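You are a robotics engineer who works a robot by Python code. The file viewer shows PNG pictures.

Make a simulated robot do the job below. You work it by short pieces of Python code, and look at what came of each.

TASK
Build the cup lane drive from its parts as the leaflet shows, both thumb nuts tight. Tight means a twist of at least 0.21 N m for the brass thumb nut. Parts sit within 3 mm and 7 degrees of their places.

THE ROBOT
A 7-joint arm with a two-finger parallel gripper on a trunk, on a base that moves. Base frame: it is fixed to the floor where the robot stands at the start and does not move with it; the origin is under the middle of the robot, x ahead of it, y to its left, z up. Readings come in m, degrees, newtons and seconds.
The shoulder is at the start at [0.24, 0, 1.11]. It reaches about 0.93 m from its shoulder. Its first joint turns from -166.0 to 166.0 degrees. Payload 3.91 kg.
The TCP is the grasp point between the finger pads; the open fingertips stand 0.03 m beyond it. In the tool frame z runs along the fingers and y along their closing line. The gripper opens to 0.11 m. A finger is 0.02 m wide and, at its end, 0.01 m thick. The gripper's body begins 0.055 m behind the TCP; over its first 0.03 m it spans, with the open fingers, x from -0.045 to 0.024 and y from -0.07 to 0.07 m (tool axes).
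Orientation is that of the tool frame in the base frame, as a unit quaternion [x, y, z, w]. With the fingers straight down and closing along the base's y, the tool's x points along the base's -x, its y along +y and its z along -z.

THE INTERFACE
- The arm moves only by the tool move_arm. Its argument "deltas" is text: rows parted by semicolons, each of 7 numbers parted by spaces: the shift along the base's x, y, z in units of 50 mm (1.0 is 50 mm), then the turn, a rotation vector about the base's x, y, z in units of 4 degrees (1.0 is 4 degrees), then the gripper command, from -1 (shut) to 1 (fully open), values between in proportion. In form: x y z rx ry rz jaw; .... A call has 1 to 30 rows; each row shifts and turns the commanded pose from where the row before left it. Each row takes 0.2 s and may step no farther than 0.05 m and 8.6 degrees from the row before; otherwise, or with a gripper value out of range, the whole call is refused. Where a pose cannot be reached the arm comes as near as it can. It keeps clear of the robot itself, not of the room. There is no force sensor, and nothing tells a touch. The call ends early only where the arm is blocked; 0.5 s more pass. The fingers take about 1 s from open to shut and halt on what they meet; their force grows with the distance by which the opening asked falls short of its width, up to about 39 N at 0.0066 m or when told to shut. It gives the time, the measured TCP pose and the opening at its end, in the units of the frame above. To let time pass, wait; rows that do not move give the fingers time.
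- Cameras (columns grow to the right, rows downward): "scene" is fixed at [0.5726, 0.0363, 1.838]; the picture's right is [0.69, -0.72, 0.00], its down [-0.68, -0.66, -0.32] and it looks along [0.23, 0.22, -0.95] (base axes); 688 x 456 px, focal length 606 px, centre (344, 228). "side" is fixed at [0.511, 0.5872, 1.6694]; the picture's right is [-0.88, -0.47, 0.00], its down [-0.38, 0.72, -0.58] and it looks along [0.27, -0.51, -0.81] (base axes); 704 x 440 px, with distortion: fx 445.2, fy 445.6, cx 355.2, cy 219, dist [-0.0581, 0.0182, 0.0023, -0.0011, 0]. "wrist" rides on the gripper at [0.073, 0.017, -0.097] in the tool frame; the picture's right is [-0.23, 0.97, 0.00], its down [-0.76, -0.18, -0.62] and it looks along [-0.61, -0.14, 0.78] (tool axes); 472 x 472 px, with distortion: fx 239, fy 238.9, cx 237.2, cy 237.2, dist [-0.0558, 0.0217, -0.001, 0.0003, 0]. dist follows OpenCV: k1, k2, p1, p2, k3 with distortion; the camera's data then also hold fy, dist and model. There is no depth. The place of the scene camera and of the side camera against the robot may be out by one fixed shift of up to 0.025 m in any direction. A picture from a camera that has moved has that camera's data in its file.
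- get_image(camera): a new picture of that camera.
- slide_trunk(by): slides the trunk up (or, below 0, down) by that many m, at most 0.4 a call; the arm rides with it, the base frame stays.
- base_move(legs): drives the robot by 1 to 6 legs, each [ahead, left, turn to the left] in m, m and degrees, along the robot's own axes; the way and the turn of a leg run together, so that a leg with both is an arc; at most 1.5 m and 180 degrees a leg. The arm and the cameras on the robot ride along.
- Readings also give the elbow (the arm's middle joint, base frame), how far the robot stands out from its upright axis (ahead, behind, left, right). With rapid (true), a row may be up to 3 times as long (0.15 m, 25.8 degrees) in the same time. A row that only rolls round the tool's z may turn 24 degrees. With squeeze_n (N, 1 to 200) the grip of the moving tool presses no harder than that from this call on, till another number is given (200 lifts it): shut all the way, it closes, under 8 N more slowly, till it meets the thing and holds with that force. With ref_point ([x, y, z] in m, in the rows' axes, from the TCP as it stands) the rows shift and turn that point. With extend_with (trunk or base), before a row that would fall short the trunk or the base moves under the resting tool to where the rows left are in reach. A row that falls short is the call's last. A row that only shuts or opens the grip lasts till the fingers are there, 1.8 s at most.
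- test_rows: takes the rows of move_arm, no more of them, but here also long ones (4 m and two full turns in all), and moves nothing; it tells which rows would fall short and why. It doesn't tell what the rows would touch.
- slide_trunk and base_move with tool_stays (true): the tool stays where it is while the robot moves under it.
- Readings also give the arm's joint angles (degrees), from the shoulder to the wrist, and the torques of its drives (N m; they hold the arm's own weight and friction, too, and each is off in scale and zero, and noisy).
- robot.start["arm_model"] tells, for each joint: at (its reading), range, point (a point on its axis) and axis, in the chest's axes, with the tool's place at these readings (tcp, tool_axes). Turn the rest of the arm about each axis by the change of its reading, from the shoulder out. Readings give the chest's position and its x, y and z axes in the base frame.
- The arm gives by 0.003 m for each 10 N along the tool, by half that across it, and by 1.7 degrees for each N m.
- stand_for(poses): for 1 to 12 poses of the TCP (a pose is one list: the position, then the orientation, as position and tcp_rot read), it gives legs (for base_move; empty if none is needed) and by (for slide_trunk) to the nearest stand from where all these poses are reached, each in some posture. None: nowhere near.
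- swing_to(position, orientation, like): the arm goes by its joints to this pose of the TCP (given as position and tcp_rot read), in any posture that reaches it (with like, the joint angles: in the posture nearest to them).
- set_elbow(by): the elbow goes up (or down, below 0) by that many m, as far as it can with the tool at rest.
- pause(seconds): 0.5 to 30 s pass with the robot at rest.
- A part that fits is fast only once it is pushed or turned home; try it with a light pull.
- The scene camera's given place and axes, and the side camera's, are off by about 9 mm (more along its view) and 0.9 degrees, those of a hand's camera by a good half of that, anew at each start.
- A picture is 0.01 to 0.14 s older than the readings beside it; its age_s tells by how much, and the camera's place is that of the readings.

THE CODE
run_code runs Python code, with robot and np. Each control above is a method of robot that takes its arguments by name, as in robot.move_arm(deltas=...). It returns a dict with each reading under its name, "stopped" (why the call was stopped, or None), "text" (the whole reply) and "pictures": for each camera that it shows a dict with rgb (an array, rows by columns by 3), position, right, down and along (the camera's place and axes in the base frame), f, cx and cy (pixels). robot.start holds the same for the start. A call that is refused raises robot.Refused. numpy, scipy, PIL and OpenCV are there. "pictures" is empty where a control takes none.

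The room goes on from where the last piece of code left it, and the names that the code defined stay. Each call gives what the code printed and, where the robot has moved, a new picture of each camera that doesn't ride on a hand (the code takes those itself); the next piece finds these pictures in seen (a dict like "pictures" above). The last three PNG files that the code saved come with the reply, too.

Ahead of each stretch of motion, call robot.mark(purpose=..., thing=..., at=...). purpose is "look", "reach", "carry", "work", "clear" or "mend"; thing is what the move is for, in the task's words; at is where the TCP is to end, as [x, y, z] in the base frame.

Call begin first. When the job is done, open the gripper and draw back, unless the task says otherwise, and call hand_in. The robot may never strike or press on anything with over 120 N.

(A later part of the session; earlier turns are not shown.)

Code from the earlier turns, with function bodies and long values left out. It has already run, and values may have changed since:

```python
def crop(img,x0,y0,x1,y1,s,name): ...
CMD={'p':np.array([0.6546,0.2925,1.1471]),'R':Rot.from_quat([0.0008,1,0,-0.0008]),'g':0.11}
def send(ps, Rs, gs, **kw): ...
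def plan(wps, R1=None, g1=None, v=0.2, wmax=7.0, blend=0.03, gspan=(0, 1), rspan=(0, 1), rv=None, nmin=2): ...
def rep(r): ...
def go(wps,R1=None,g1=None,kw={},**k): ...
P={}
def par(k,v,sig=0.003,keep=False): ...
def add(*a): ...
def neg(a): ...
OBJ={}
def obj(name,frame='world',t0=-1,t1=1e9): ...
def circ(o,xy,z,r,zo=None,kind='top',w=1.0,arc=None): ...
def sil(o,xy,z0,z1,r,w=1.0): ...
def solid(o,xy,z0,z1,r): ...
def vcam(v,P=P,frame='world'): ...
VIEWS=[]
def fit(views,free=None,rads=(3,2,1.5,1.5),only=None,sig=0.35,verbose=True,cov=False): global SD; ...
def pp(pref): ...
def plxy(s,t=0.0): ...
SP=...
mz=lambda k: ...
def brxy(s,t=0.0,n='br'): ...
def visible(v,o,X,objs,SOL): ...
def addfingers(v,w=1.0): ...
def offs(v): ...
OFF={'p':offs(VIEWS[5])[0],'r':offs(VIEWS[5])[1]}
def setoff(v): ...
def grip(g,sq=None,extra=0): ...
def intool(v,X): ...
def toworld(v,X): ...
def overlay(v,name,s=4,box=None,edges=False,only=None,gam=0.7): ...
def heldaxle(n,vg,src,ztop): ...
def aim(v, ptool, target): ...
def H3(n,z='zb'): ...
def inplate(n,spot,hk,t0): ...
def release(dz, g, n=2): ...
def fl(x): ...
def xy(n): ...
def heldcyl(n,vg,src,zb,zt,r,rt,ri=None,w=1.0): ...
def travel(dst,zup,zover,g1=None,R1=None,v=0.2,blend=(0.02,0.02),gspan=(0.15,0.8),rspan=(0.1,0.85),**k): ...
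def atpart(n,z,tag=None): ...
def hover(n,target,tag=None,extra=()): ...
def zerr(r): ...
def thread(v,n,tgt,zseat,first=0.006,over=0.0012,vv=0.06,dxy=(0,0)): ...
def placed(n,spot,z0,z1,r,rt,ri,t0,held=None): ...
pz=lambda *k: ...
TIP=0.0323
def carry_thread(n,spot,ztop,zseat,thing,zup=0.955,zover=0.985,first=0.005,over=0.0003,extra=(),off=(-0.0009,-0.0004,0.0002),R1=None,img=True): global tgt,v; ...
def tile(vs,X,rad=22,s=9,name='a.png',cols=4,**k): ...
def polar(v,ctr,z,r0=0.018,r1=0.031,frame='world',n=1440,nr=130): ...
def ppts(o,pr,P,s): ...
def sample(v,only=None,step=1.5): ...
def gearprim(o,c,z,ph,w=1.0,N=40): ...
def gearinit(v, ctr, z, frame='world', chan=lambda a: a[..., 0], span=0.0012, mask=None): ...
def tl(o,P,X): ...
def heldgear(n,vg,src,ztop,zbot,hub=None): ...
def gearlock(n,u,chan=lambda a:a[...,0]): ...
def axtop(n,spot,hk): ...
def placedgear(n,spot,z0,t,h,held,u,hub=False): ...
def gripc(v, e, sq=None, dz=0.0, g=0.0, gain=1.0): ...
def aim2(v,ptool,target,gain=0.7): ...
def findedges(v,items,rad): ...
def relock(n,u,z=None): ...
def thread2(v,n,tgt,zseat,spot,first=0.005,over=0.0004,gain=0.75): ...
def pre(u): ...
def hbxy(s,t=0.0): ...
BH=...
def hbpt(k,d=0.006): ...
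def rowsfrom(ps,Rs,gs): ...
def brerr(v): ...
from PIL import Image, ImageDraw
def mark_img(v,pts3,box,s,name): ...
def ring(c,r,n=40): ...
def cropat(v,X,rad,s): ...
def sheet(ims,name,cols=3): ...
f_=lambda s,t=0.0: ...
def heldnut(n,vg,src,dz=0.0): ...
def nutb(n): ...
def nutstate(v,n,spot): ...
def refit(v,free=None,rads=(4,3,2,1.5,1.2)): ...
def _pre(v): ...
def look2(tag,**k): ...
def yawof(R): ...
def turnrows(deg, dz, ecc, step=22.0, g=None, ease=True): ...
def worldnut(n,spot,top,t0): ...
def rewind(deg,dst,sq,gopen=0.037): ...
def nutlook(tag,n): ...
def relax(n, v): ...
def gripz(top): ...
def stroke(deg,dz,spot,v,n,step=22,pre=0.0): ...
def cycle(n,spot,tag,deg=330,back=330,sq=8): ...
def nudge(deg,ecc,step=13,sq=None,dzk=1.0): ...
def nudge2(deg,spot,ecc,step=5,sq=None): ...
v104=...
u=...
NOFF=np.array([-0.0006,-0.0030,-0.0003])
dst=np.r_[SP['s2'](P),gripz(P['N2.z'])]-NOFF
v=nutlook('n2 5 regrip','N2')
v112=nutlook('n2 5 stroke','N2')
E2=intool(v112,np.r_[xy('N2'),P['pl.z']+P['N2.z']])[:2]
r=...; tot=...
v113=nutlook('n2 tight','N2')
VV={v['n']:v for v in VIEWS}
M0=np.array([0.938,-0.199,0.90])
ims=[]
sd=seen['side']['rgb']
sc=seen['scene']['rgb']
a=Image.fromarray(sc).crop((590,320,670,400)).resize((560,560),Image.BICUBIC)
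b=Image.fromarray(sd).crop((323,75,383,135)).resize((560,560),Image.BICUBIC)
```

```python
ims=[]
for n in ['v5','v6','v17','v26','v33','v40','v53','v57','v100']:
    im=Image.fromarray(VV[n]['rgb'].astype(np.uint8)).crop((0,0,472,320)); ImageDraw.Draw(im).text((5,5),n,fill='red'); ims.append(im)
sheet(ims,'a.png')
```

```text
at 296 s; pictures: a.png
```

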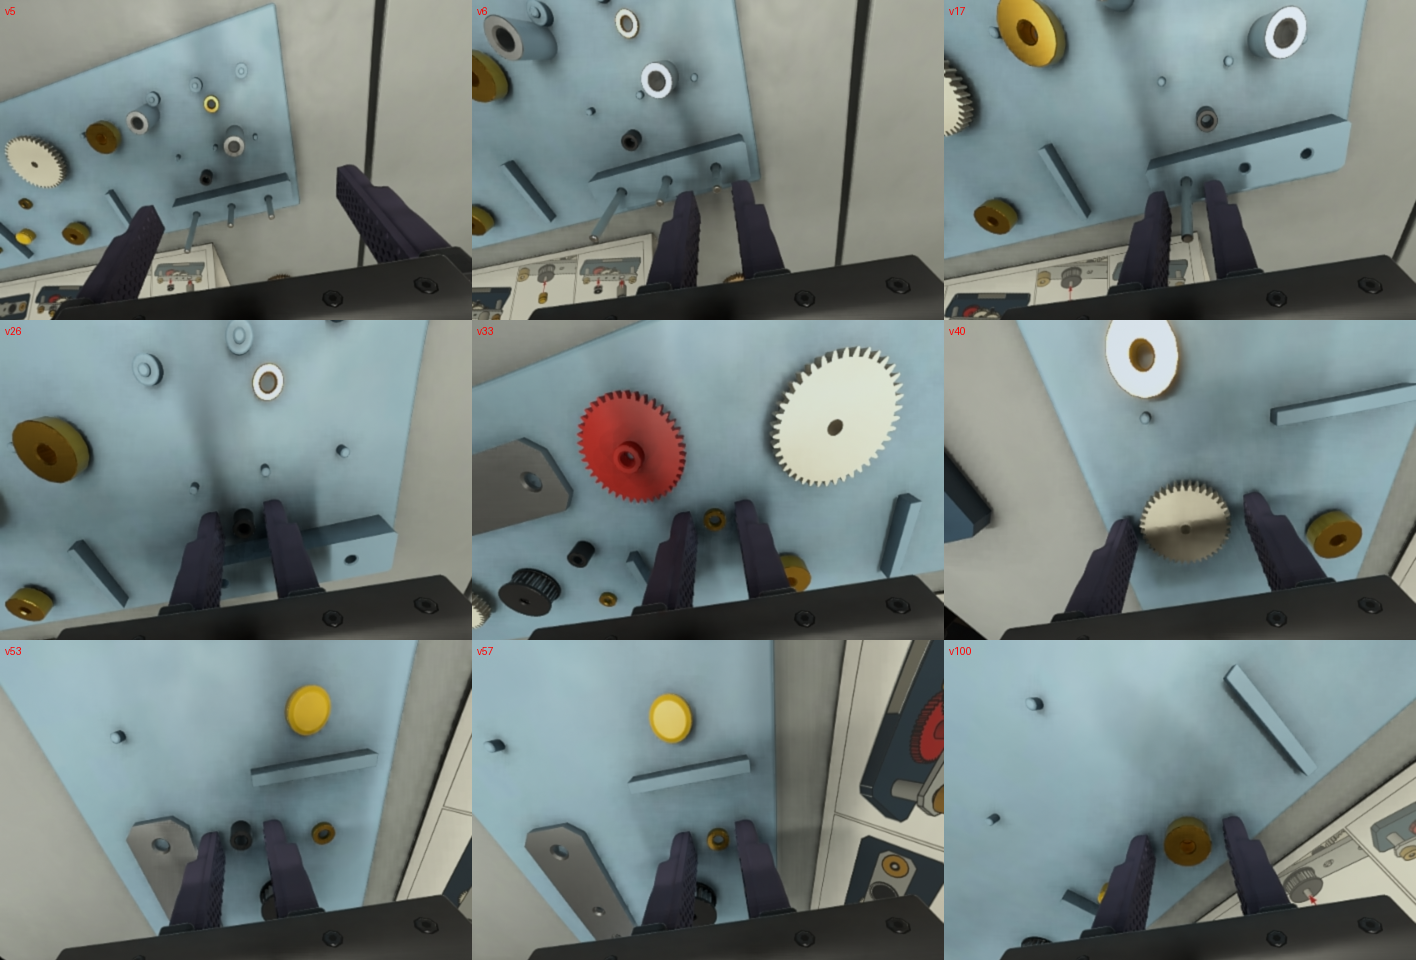

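```python
im=Image.fromarray(VV['v6']['rgb'].astype(np.uint8)).crop((20,225,200,315)).rotate(180).resize((1440,720),Image.BICUBIC); im.save('a.png')
# average several scene pictures with a clear view of the leaflet
sc=seen['scene']['rgb']
crop(sc,400,100,560,240,8,'b.png')
im=Image.fromarray(VV['v33']['rgb'].astype(np.uint8)).crop((10,230,110,310)).rotate(180).resize((900,720),Image.BICUBIC); im.save('c.png')
```

```text
at 296 s; pictures: a.png, b.png, c.png
```

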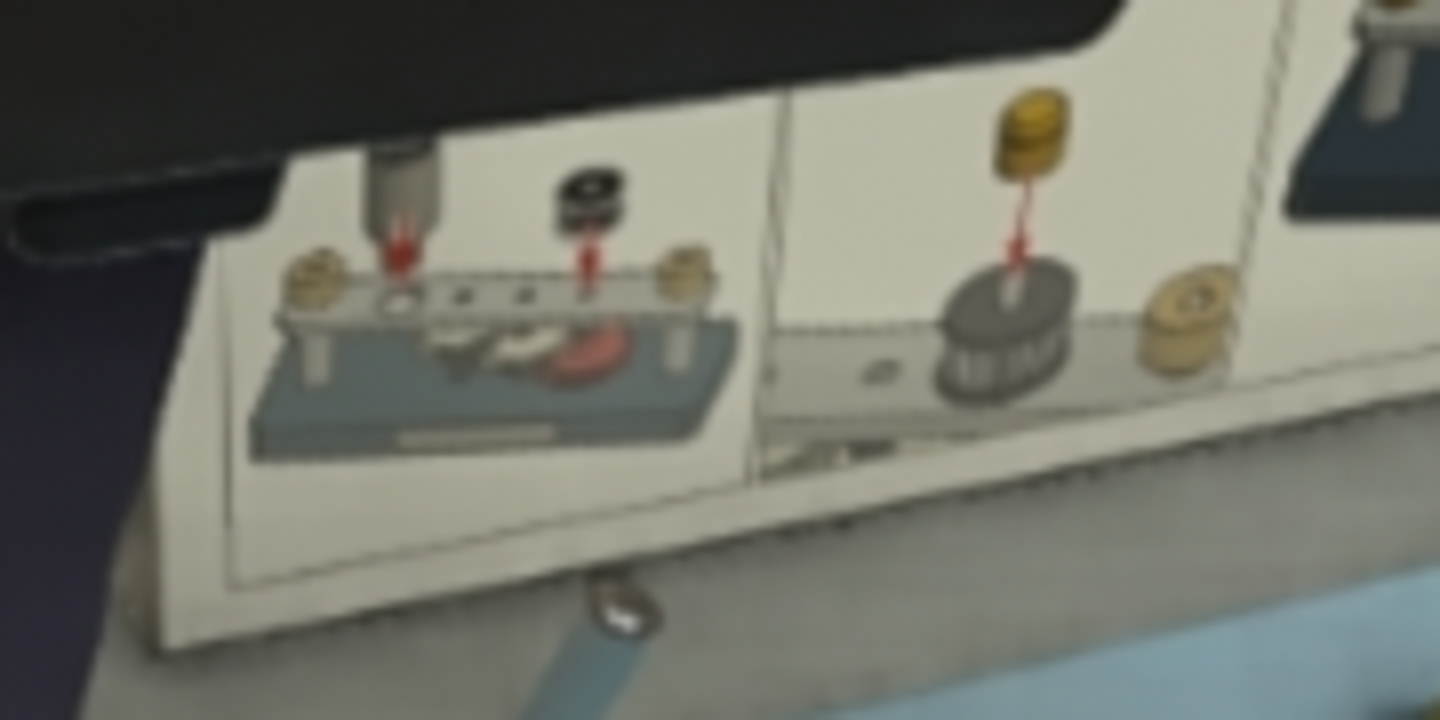

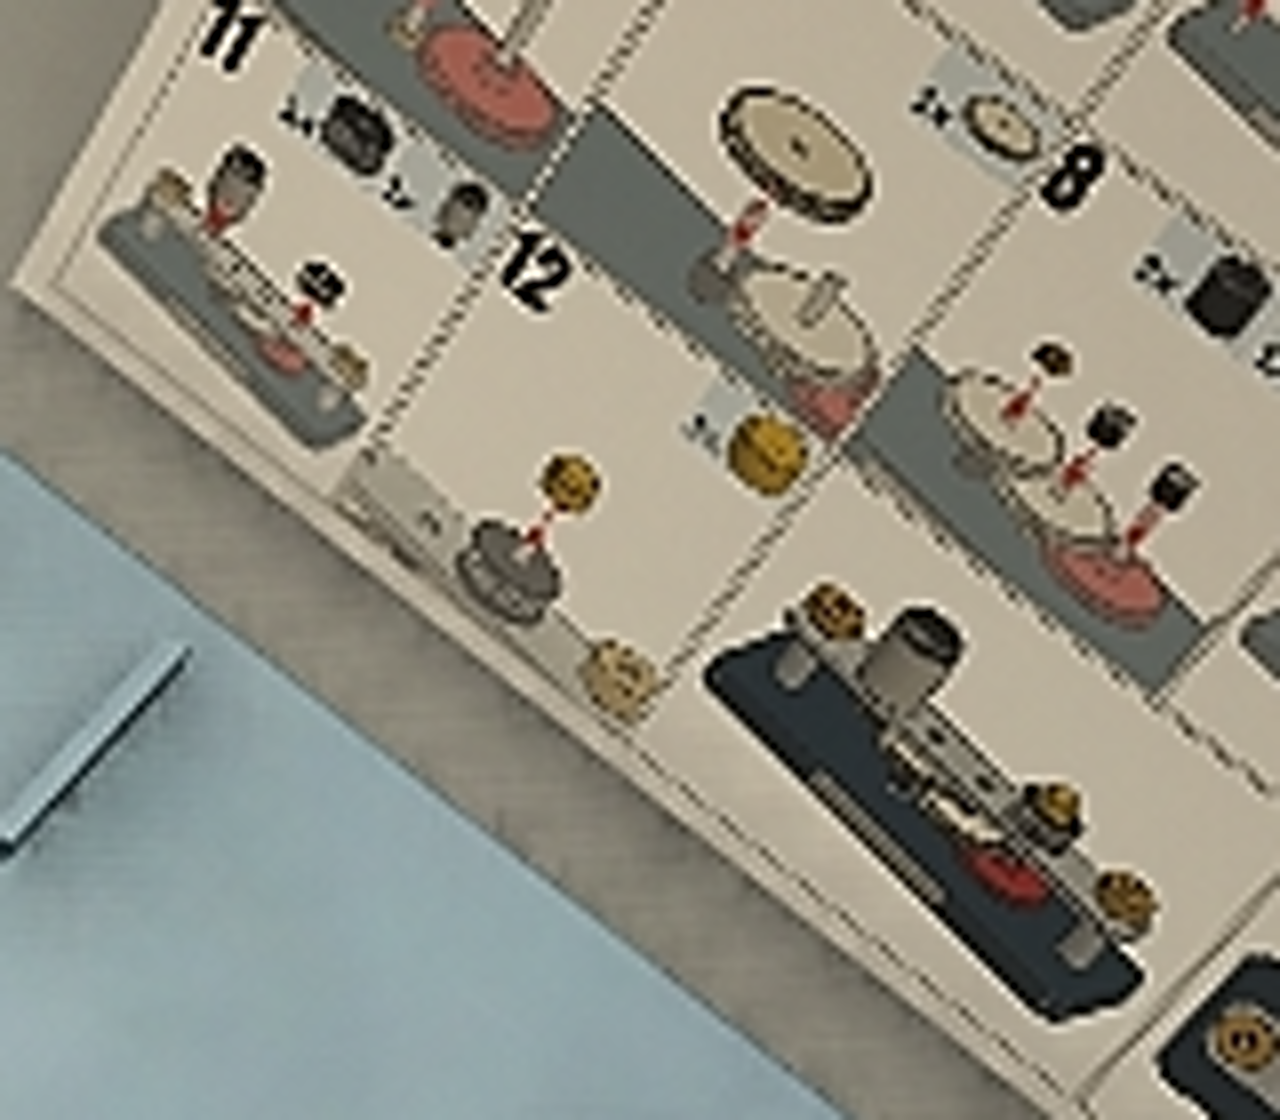

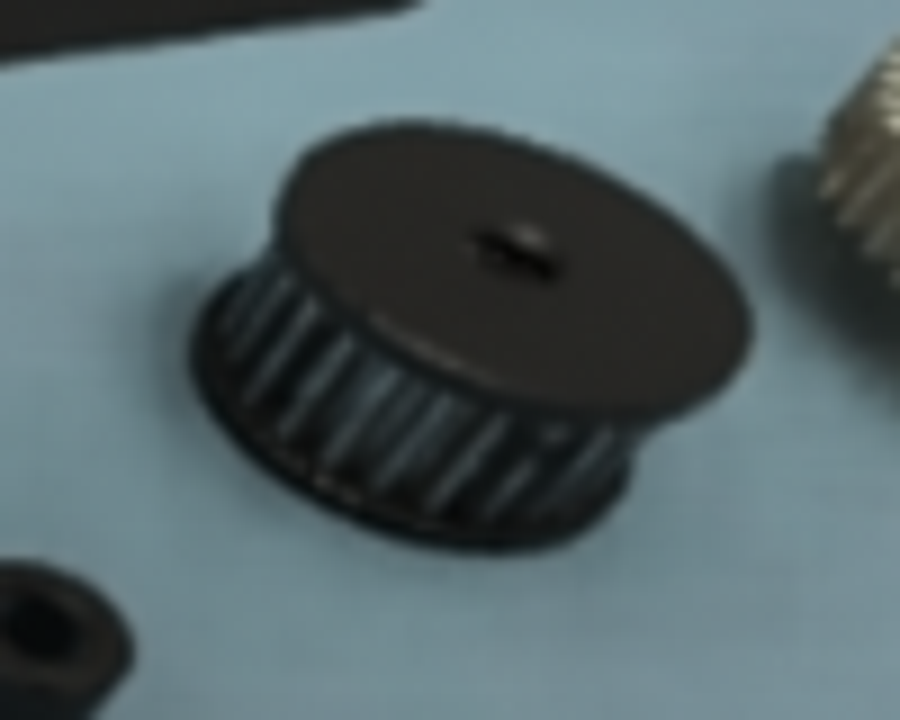

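```python
robot.mark(purpose='clear',thing='brass thumb nut',at=fl(CMD['p']+[0,0,0.03]))
r=release(0,0.040); rep(r)
OFF['p']=np.array([-0.0006,-0.0018,-0.0003])
dst=np.r_[xy('motor'),P['mat.z']+0.042+TIP]
robot.mark(purpose='reach',thing='motor',at=fl(dst))
c=CMD['p'].copy(); d=dst-OFF['p']
y0=yawof(CMD['R']); y0=y0-360 if y0>100 else y0
rv=np.radians([0,0,-85.7-y0]); print(y0)
ps,Rs,gs=plan([[c[0],c[1],1.0],[d[0],d[1],1.005],d],None,0.058,v=0.2,wmax=8.0,blend=[0.02,0.02],rspan=(0.08,0.85),gspan=(0.2,0.7),rv=rv)
t=robot.test_rows(deltas=rowsfrom(ps,Rs,gs)); print(len(ps),t['text'])
print(np.c_[np.round(ps,3),[round(yawof(R)) for R in Rs]])
if 'every row' in t['text']:
    r=send(ps,Rs,gs); rep(r)
    v114=look2('motor down')
    overlay(v114,'a.png',2)
```

```text
t 297.0 cmd [0.6721 0.2059 0.9585] err mm [-0.5 -2.5 -0.6] rot [-0.    0.46 -0.27] gap 0.0401 q [42.8, 100.6, -88.9, 138.9, -81.8, 82.7, 95.3] tau [0.44, 11.12, 7.47, -1.36, -0.02, -0.06, -0.03] chest [0.2889, 0.0579, 1.1374]
-179.499993208107
21 every row is in reach
[[   0.672    0.206    0.962 -179.   ]
 [   0.672    0.206    0.972 -179.   ]
 [   0.673    0.205    0.99  -179.   ]
 [   0.684    0.188    1.    -177.   ]
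 [   0.701    0.162    1.001 -171.   ]
 [   0.721    0.132    1.001 -163.   ]
 [   0.741    0.101    1.001 -155.   ]
 [   0.761    0.071    1.002 -148.   ]
 [   0.781    0.041    1.002 -140.   ]
 [   0.801    0.01     1.002 -132.   ]
 [   0.822   -0.02     1.003 -124.   ]
 [   0.842   -0.051    1.003 -117.   ]
 [   0.862   -0.081    1.004 -109.   ]
 [   0.882   -0.111    1.004 -101.   ]
 [   0.902   -0.142    1.004  -94.   ]
 [   0.922   -0.172    1.005  -86.   ]
 [   0.937   -0.195    0.996  -86.   ]
 [   0.938   -0.197    0.972  -86.   ]
 [   0.938   -0.197    0.954  -86.   ]
 [   0.938   -0.197    0.944  -86.   ]
 [   0.938   -0.197    0.941  -86.   ]]
t 301.6 cmd [ 0.9385 -0.1969  0.9406] err mm [-1.9 -3.1 -0. ] rot [-0.32 -0.17 -0.09] gap 0.058 q [64.1, 89.0, -87.7, 77.9, -91.8, 92.0, -80.5] tau [0.85, 17.86, 8.88, -0.06, -0.03, -0.1, -0.02] chest [0.2896, 0.0603, 1.1377]
v114 motor down true [ 0.9356 -0.1997  0.9407] off mm [-2.85 -2.85  0.07] deg [-0.26 -0.18 -0.08] sd [np.float64(0.12), np.float64(0.21), np.float64(0.22)] mad 0.49
at 302 s; pictures: scene, side, a.png
```

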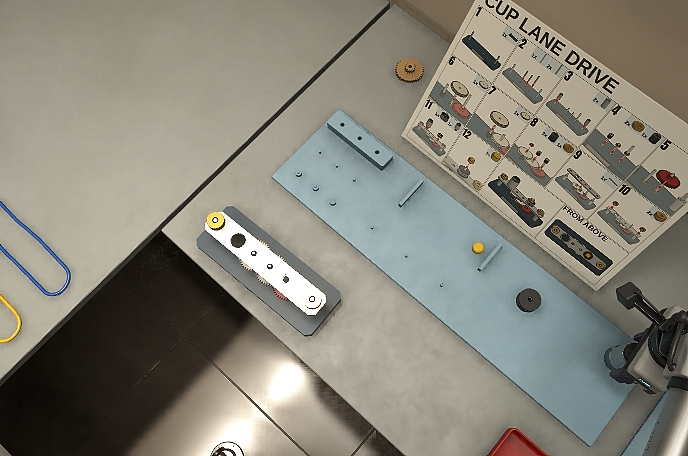

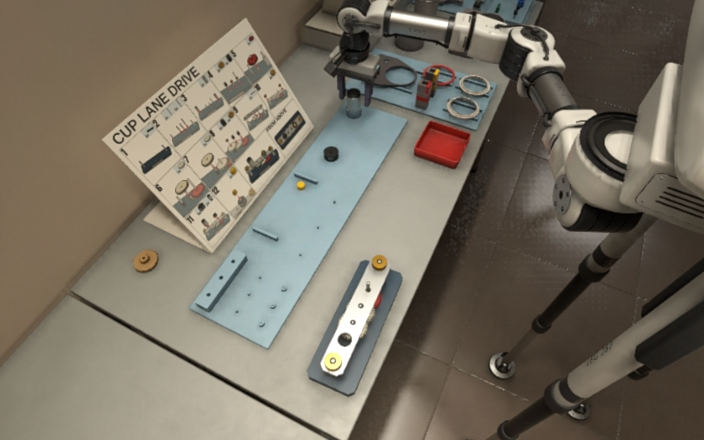

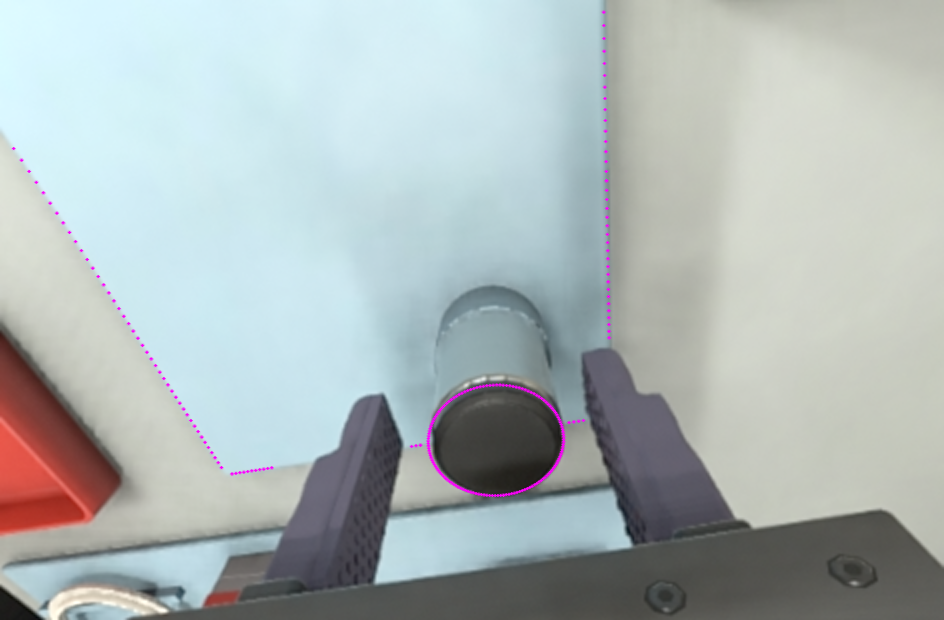

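```python
print([{k:(v(P) if callable(v) else v) for k,v in pr.items()} for pr in OBJ['motor']['prims']])
crop(v114['rgb'],200,130,300,260,9,'a.png')
cam=vcam(v114); c=np.array([P['motor.x'],P['motor.y']]); mz_=P['mat.z']
mark_img(v114,[(ring(np.r_[c,mz_],0.020,80),'red'),(ring(np.r_[c,mz_+0.02],0.020,80),'yellow'),(ring(np.r_[c,mz_+0.065],0.018,80),'cyan'),(ring(np.r_[c,mz_+0.072],0.016,80),'lime')],(200,130,300,260),9,'b.png')
```

```text
[{'t': 'circ', 'xy': array([ 0.9379, -0.1987]), 'z': np.float64(0.9349505242784387), 'r': np.float64(0.017634269088346484), 'zo': None, 'kind': 'top', 'w': 0.5, 'arc': None}]
at 302 s; pictures: a.png, b.png
```

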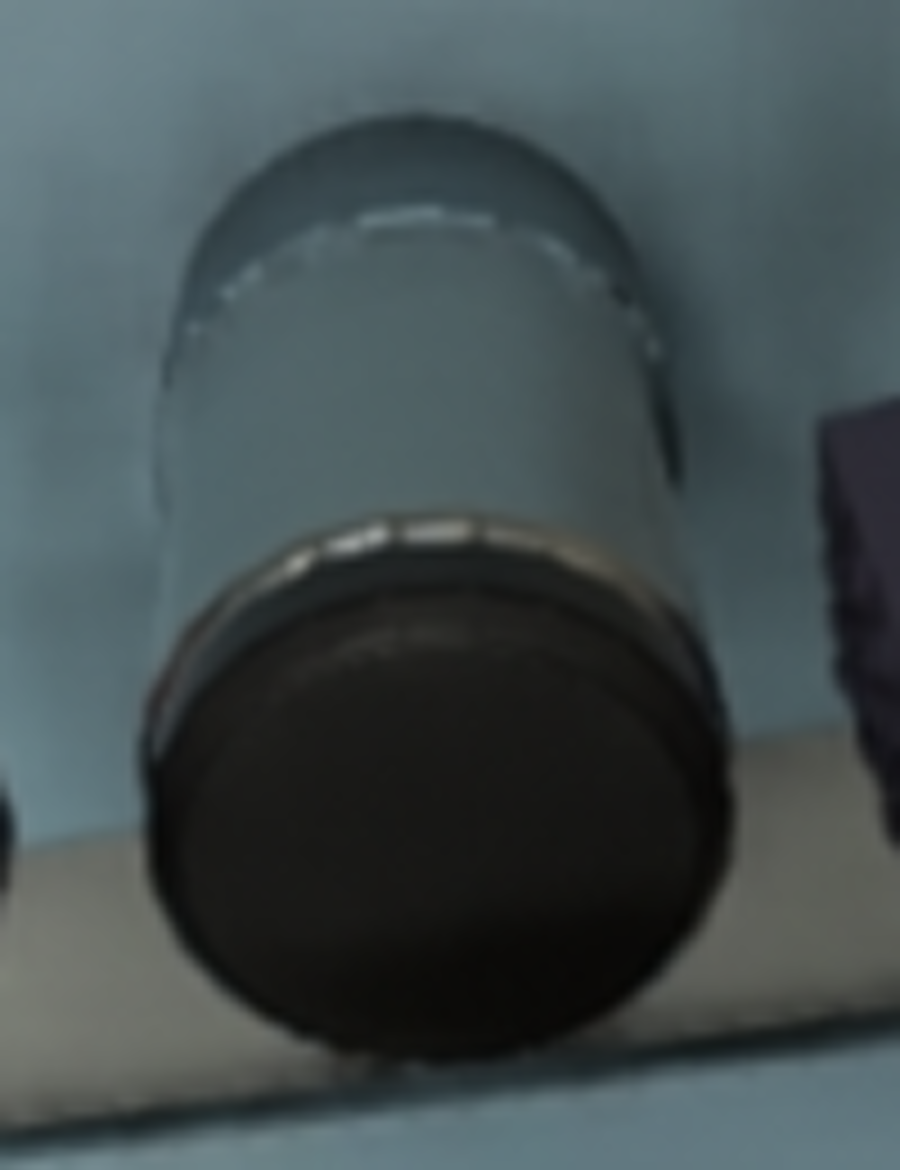

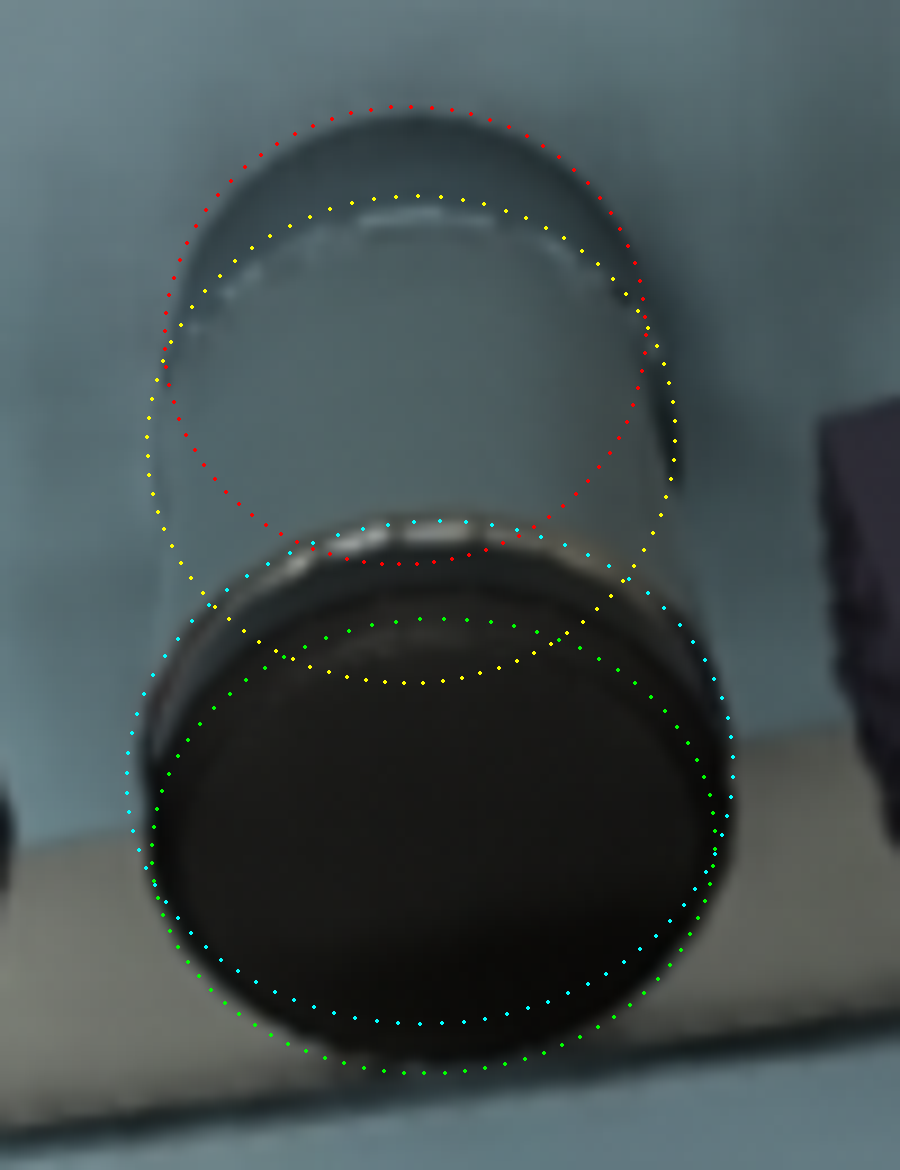

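```python
o_=obj('motor','world')
for k,v_,s_ in [('mot.rb',0.0175,0.001),('mot.zb',0.0635,0.002),('mot.rc',0.0167,0.001),('mot.zc',0.0703,0.002),('rng.r',0.0195,0.001),('rng.z',0.0205,0.002),('rng.x',P['motor.x'],0.002),('rng.y',P['motor.y'],0.002)]: par(k,v_,s_)
circ(o_,'motor',mz('mot.zc'),'mot.rc',None,'top',1.0,arc=(-1,0.2))
sil(o_,'motor',mz('rng.z'),mz('mot.zb'),'mot.rb',1.0)
circ(o_,'motor',mz('mot.zb'),'mot.rb',None,'top',0.3,arc=(0.3,1))
solid(o_,'motor',mz('rng.z'),mz('mot.zb'),'mot.rb'); solid(o_,'motor',mz('mot.zb'),mz('mot.zc'),'mot.rc')
o2=obj('ring','world')
circ(o2,'motor','mat.z','rng.r',mz('rng.z'),'bot',1.0); sil(o2,'motor','mat.z',mz('rng.z'),'rng.r',0.7); circ(o2,'motor',mz('rng.z'),'rng.r',None,'top',0.3); solid(o2,'motor','mat.z',mz('rng.z'),'rng.r')
vs=[v114,VV['v62'],VV['v63'],VV['v47'],VV['v48'],VV['v0'],VV['v1']]
fit(vs,free=lambda k:k.startswith(('motor.','mot.','rng.','v114.')),rads=(3,2,1.5,1.2),verbose=False)
pp('mot'); pp('rng'); print(offs(v114))
e=intool(v114,np.r_[xy('motor'),P['mat.z']+P['mot.zc']]); print(e*1e3)
overlay(v114,'a.png',8,box=(200,130,300,260))
overlay(VV['v0'],'b.png',10,box=(590,320,670,400))
```

```text
motor.x=938.54(0.08)  motor.y=-199.12(0.07)  mot.z=68.93(0.00)  mot.r=17.63(0.00)  mot.rb=17.89(0.08)  mot.zb=63.95(0.37)  mot.rc=17.06(0.10)  mot.zc=69.24(0.25)
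rng.r=19.90(0.05)  rng.z=20.49(0.23)  rng.x=937.88(0.00)  rng.y=-198.66(0.00)
(array([-0.0025, -0.0028,  0.0001]), array([-0.0042, -0.0017, -0.0006]))
[0.3253 2.5891 5.4651]
at 302 s; pictures: a.png, b.png
```

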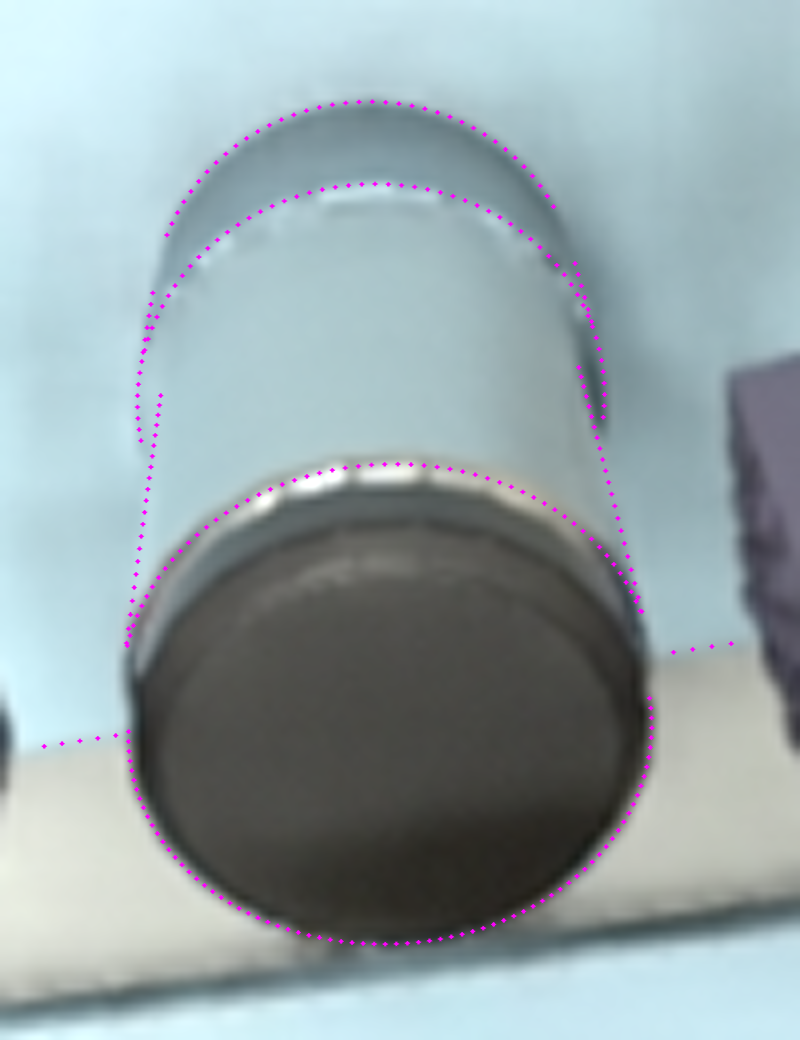

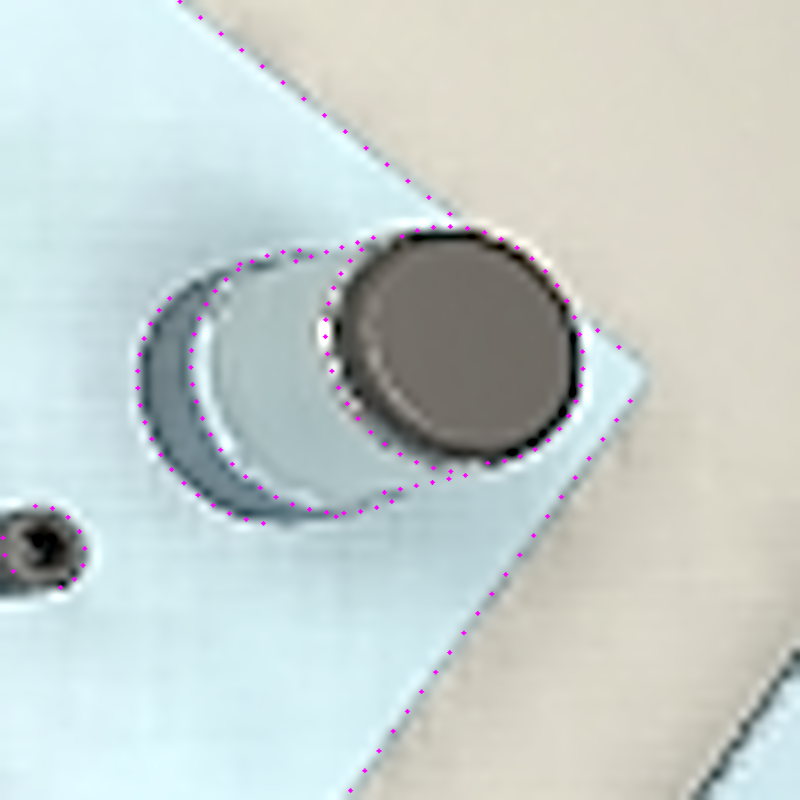

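```python
r=gripc(v114,e,sq=200,gain=0.85)
n='Hm'; o_=obj(n,'tool',v114['t']+0.5)
bot=intool(v114,np.r_[xy('motor'),P['mat.z']+P['rng.z']]); print(bot,e)
par('Hm.x',bot[0],0.001); par('Hm.y',-0.0001,0.0005); par('Hm.zc',e[2],0.0003); par('Hm.zb',bot[2],0.002)
par('Hm.tx',(e[0]-bot[0])/(e[2]-bot[2]),0.006); par('Hm.ty',0,0.002)
o_['tilt']=lambda P:(P['Hm.tx'],P['Hm.ty'],P['Hm.zb'])
zsh=add('Hm.zc',P['mot.zc']-P['mot.zb'])
circ(o_,n,'Hm.zc','mot.rc',None,'top',1.0,arc=(-1,0.2)); circ(o_,n,zsh,'mot.rb',None,'top',0.3,arc=(0.3,1))
sil(o_,n,zsh,'Hm.zb','mot.rb',1.0); circ(o_,n,'Hm.zb','mot.rb',zsh,'bot',1.0)
solid(o_,n,zsh,'Hm.zb','mot.rb'); solid(o_,n,'Hm.zc',zsh,'mot.rc')
OBJ['motor']['t1']=v114['t']; OBJ['ring']['t1']=v114['t']
mh=brxy(neg(BH['m'][0]),0.0,'pb')(P); print('hole',mh, 'plate-based',plxy(neg(BH['m'][0]))(P))
OFF['p']=np.array([-0.0010,-0.0020,-0.0003])
Rt=CMD['R']
tgt=np.r_[mh,P['pl.z']+0.042+0.0205+0.004]
dst=tgt-Rt.apply(H3('Hm'))
robot.mark(purpose='carry',thing='motor',at=fl(dst-[0,0,0.0245]))
c=CMD['p'].copy(); d=dst-OFF['p']
ps,Rs,gs=plan([[c[0],c[1],1.015],[d[0],d[1],1.04],d],None,0.0,v=0.2,blend=[0.03,0.018],nmin=24)
t=robot.test_rows(deltas=rowsfrom(ps,Rs,gs)); print(len(ps),t['text']); print(np.round(ps,3))
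```

```text
t 302.7 cmd [ 0.9408 -0.1967  0.9406] err mm [-0.3 -3.8 -0.7] rot [-0.32 -0.17 -0.09] gap 0.035 q [63.5, 89.1, -87.7, 77.0, -91.8, 91.9, -80.9] tau [0.69, 17.89, 8.85, -0.01, 0.02, -0.04, -0.03] chest [0.2897, 0.0603, 1.1377]
[0.0005 0.0025 0.0542] [0.0003 0.0026 0.0055]
hole [0.6594 0.3578] plate-based [0.6595 0.3583]
25 every row is in reach
[[ 0.941 -0.197  0.944]
 [ 0.941 -0.197  0.953]
 [ 0.941 -0.197  0.968]
 [ 0.941 -0.196  0.99 ]
 [ 0.935 -0.184  1.012]
 [ 0.92  -0.155  1.017]
 [ 0.902 -0.121  1.018]
 [ 0.885 -0.086  1.02 ]
 [ 0.868 -0.052  1.022]
 [ 0.851 -0.018  1.023]
 [ 0.833  0.017  1.025]
 [ 0.816  0.051  1.026]
 [ 0.799  0.085  1.028]
 [ 0.781  0.119  1.029]
 [ 0.764  0.154  1.031]
 [ 0.747  0.188  1.032]
 [ 0.73   0.222  1.034]
 [ 0.712  0.257  1.035]
 [ 0.695  0.291  1.037]
 [ 0.68   0.321  1.038]
 [ 0.667  0.346  1.039]
 [ 0.661  0.359  1.027]
 [ 0.661  0.359  1.011]
 [ 0.661  0.359  1.002]
 [ 0.661  0.359  0.999]]
at 303 s; pictures: scene, side
```

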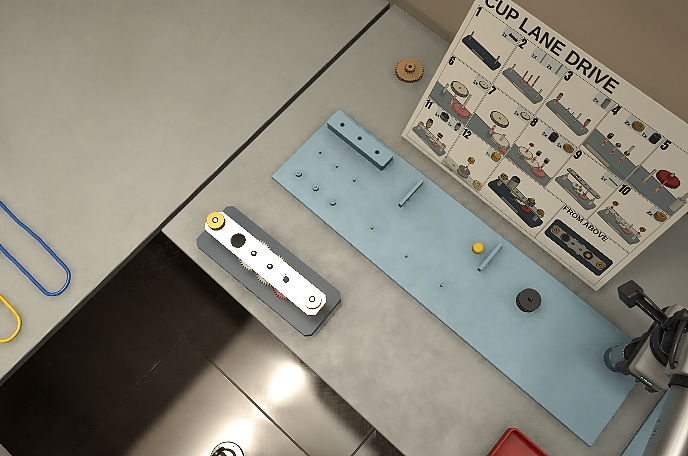

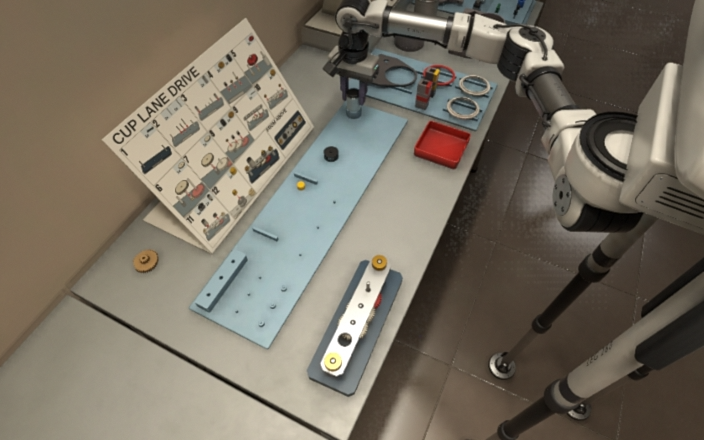

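```python
r=send(ps,Rs,gs); rep(r)
v115=look2('motor hover',free=lambda k:k.startswith('Hm.'))
pp('Hm')
overlay(v115,'a.png',2)
crop(v115['rgb'],190,120,300,260,8,'b.png')
```

```text
t 308.1 cmd [0.6606 0.3593 0.999 ] err mm [-1.2 -3.4 -0.5] rot [-0.08  0.08 -0.17] gap 0.035 q [14.6, 101.8, -85.9, 122.8, -77.9, 87.1, 14.1] tau [0.83, 12.3, 9.05, -1.85, -0.05, -0.1, -0.03] chest [0.2898, 0.0603, 1.1382]
v115 motor hover true [0.659  0.3565 0.9979] off mm [-1.53 -2.71 -1.11] deg [-0.13  0.11 -0.12] sd [np.float64(0.09), np.float64(0.1), np.float64(0.15)] mad 0.19
Hm.x=0.85(0.22)  Hm.y=-0.35(0.08)  Hm.zc=5.52(0.20)  Hm.zb=53.38(0.66)  Hm.tx=2.60(4.87)  Hm.ty=-0.21(1.57)
at 308 s; pictures: scene, side, a.png, b.png
```

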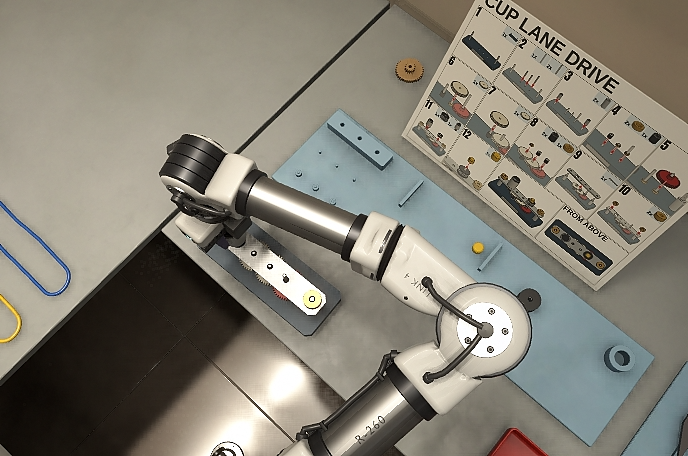

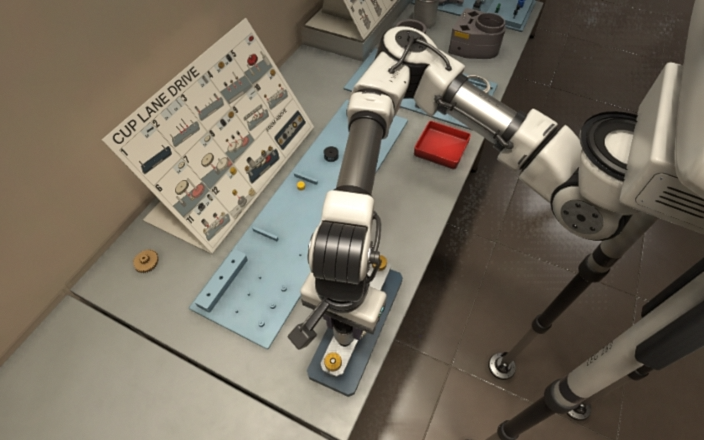

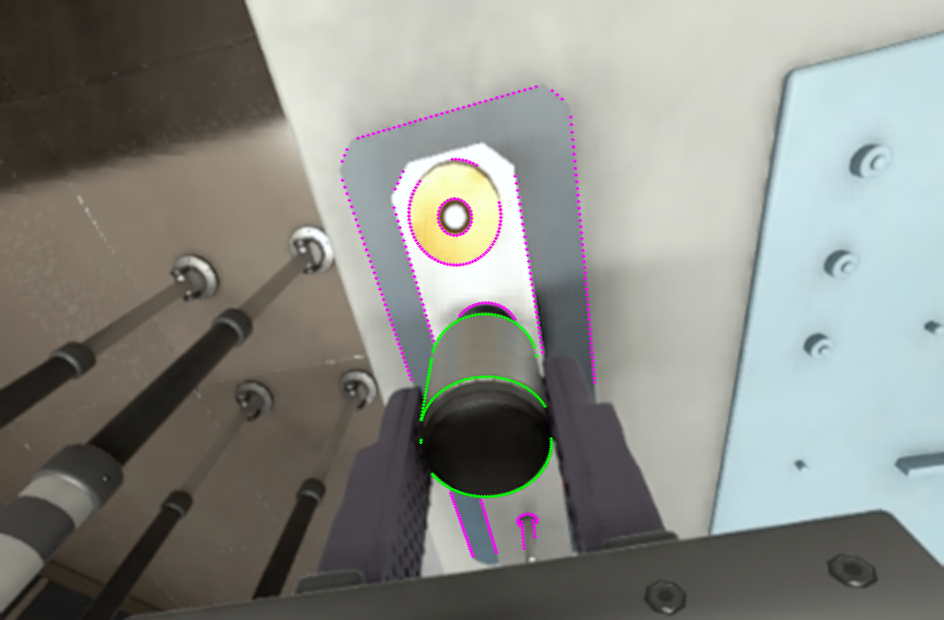

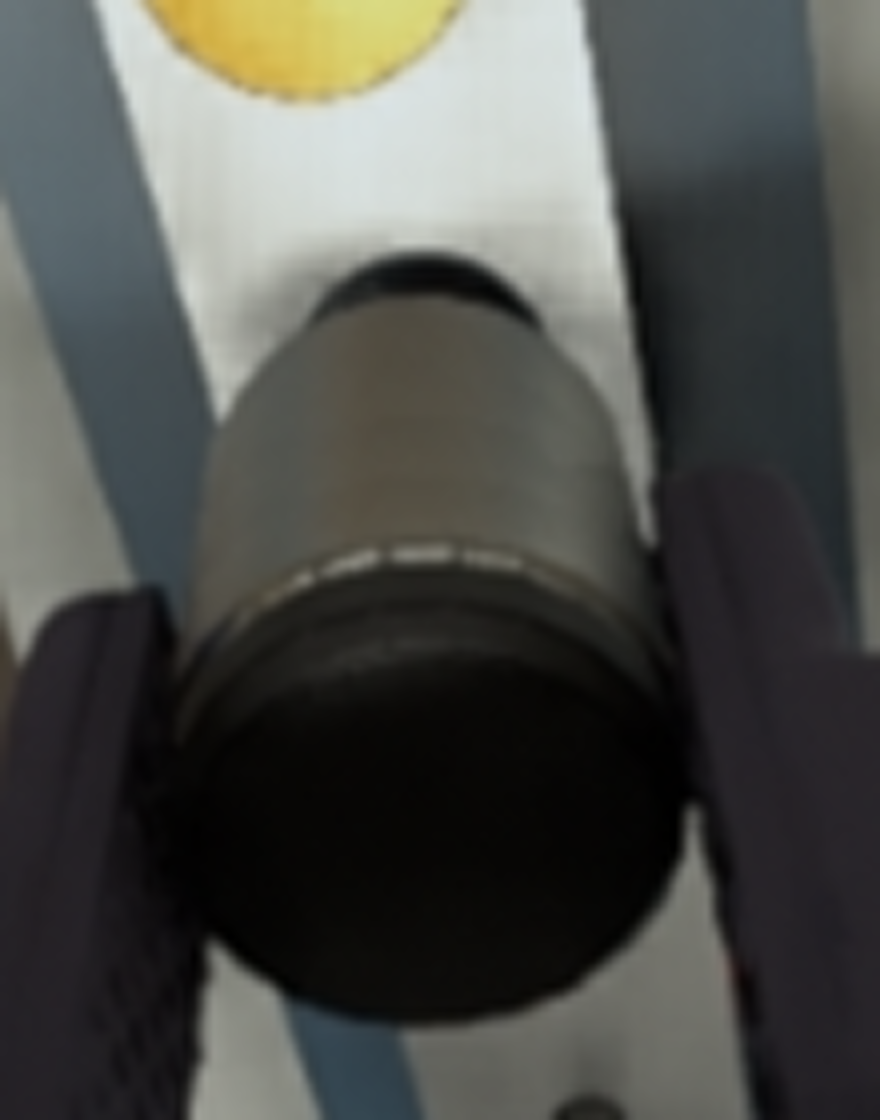

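```python
def mstate(v):
    b=toworld(v,np.array([P['Hm.x'],P['Hm.y'],0.0542])); o=offs(v)
    print('   body bottom above bridge %.2f  xy err'%((b[2]-P['pl.z']-0.0421)*1e3),np.round((b[:2]-mh)*1e3,2),'give z %.2f'%(o[0][2]*1e3)); return b,o[0]
mh=(brxy(neg(BH['m'][0]),0.0,'pb')(P)*2+plxy(neg(BH['m'][0]))(P))/3
setoff(v115)
b,o_=mstate(v115)
cxy=(mh-b[:2])*0.75; dz=(P['pl.z']+0.0421+0.011)-b[2]
a=CMD['p']+np.r_[cxy,dz]
r=go([CMD['p']+np.r_[cxy,-0.002],a],v=0.03,blend=0.001)
v116=look2('motor in',free=lambda k:k.startswith('Hm.')); b,o_=mstate(v116); pp('Hm')
overlay(v116,'a.png',2)
```

```text
body bottom above bridge 23.61  xy err [-0.92 -0.7 ] give z -1.11
t 309.0 cmd [0.6613 0.3598 0.9864] err mm [-1.6 -2.5 -1.4] rot [-0.08 -0.08 -0.17] gap 0.035 q [14.3, 101.0, -87.5, 122.8, -79.4, 86.2, 14.1] tau [0.33, 12.25, 9.14, -1.71, -0.03, -0.07, -0.03] chest [0.2898, 0.0604, 1.1382]
v116 motor in true [0.6603 0.3576 0.9859] off mm [-0.91 -2.23 -0.45] deg [-0.08  0.1  -0.09] sd [np.float64(0.08), np.float64(0.08), np.float64(0.14)] mad 0.19
   body bottom above bridge 11.66  xy err [0.48 0.33] give z -0.45
Hm.x=0.82(0.21)  Hm.y=-0.28(0.08)  Hm.zc=5.51(0.20)  Hm.zb=53.35(0.69)  Hm.tx=1.37(4.78)  Hm.ty=0.58(1.59)
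at 309 s; pictures: scene, side, a.png
```

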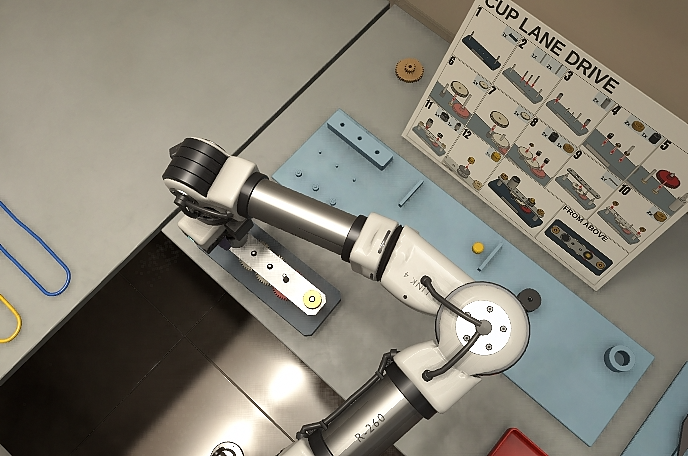

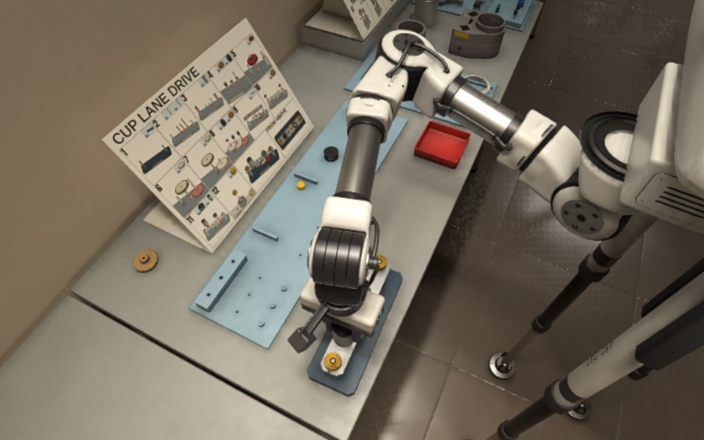

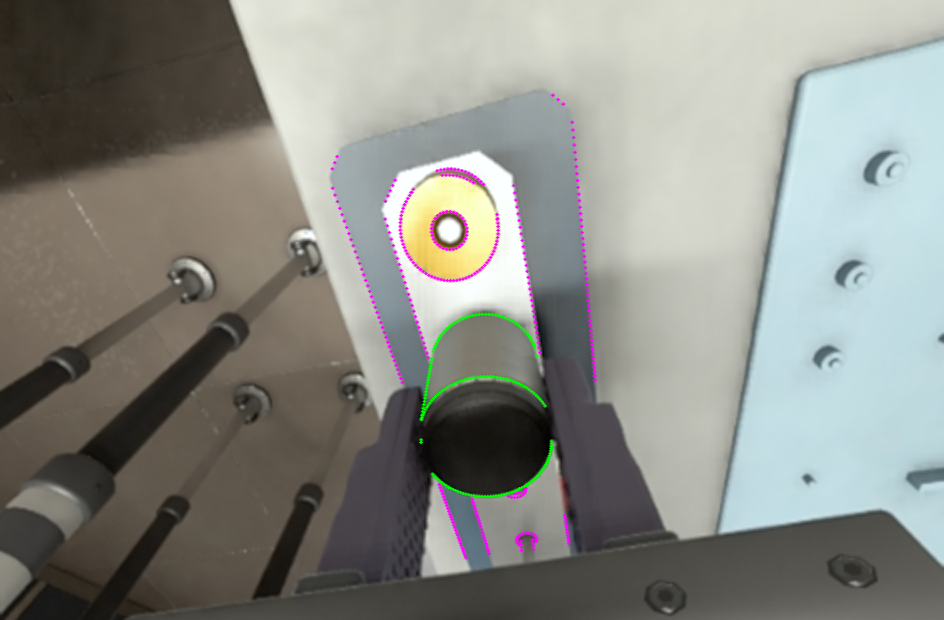

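```python
setoff(v116)
cxy=(mh-b[:2])*0.6; dz=(P['pl.z']+0.0421+0.0055)-b[2]
p=CMD['p'].copy()
r=send([p+np.r_[cxy,dz*f] for f in (0.25,0.55,0.8,1.0)],[CMD['R']]*4,[0.0]*4); rep(r)
v117=look2('motor mesh',free=lambda k:k.startswith('Hm.')); b,o_=mstate(v117); pp('Hm')
```

```text
t 310.1 cmd [0.661  0.3596 0.9802] err mm [-1.4 -3.1 -0.2] rot [-0.17  0.16 -0.09] gap 0.035 q [14.3, 100.6, -88.2, 123.2, -80.1, 85.8, 14.4] tau [0.32, 12.34, 8.95, -1.68, -0.06, -0.1, -0.02] chest [0.2898, 0.0603, 1.1382]
v117 motor mesh true [0.6596 0.3568 0.98  ] off mm [-1.4  -2.79 -0.27] deg [-0.08  0.14 -0.07] sd [np.float64(0.07), np.float64(0.07), np.float64(0.13)] mad 0.17
   body bottom above bridge 5.68  xy err [-0.36 -0.38] give z -0.27
Hm.x=0.86(0.21)  Hm.y=-0.29(0.08)  Hm.zc=5.48(0.20)  Hm.zb=53.10(0.64)  Hm.tx=1.89(4.77)  Hm.ty=0.38(1.58)
at 310 s; pictures: scene, side
```

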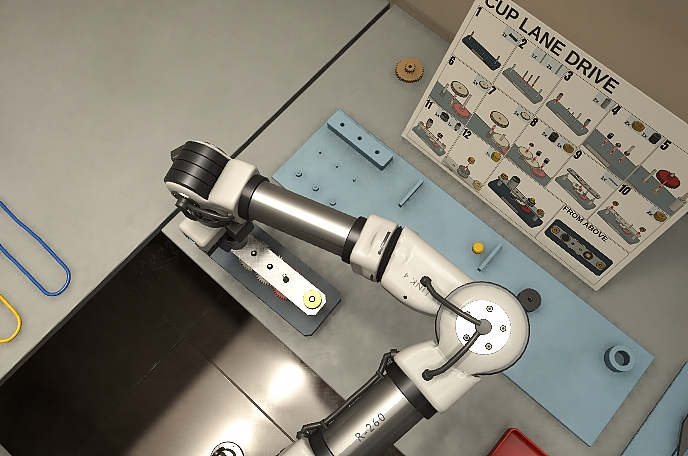

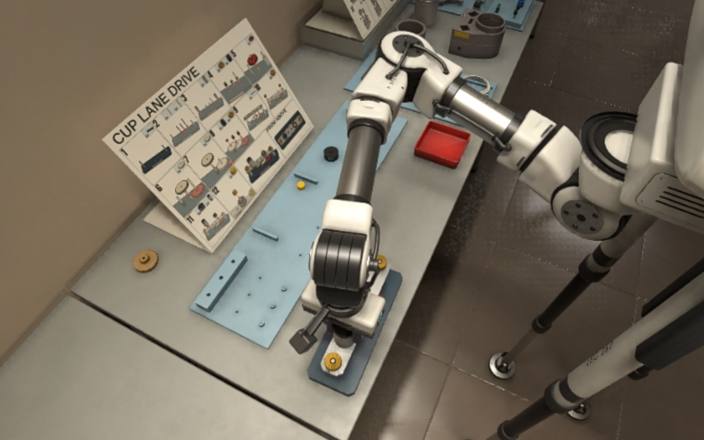

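```python
setoff(v117)
p=CMD['p'].copy()
r=send([p+np.r_[0.0001,0.0001,-0.0035*f] for f in (0.35,0.7,1.0)],[CMD['R']]*3,[0.0]*3); rep(r)
v118=look2('motor mesh2',free=lambda k:k.startswith('Hm.')); b,o_=mstate(v118); pp('Hm')
```

```text
t 311.1 cmd [0.6611 0.3597 0.9767] err mm [-0.8 -2.3 -1.7] rot [-0.17  0.16 -0.09] gap 0.035 q [14.2, 100.4, -88.7, 123.1, -80.5, 85.5, 14.3] tau [0.88, 12.78, 8.91, -1.54, -0.09, -0.17, -0.03] chest [0.2888, 0.0605, 1.1387]
v118 motor mesh2 true [0.6602 0.3573 0.9764] off mm [-0.87 -2.4  -0.3 ] deg [-0.13  0.16 -0.08] sd [np.float64(0.07), np.float64(0.07), np.float64(0.12)] mad 0.17
   body bottom above bridge 2.15  xy err [0.24 0.08] give z -0.30
Hm.x=0.88(0.21)  Hm.y=-0.30(0.08)  Hm.zc=5.50(0.20)  Hm.zb=52.75(0.63)  Hm.tx=2.29(4.76)  Hm.ty=0.12(1.58)
at 311 s; pictures: scene, side
```

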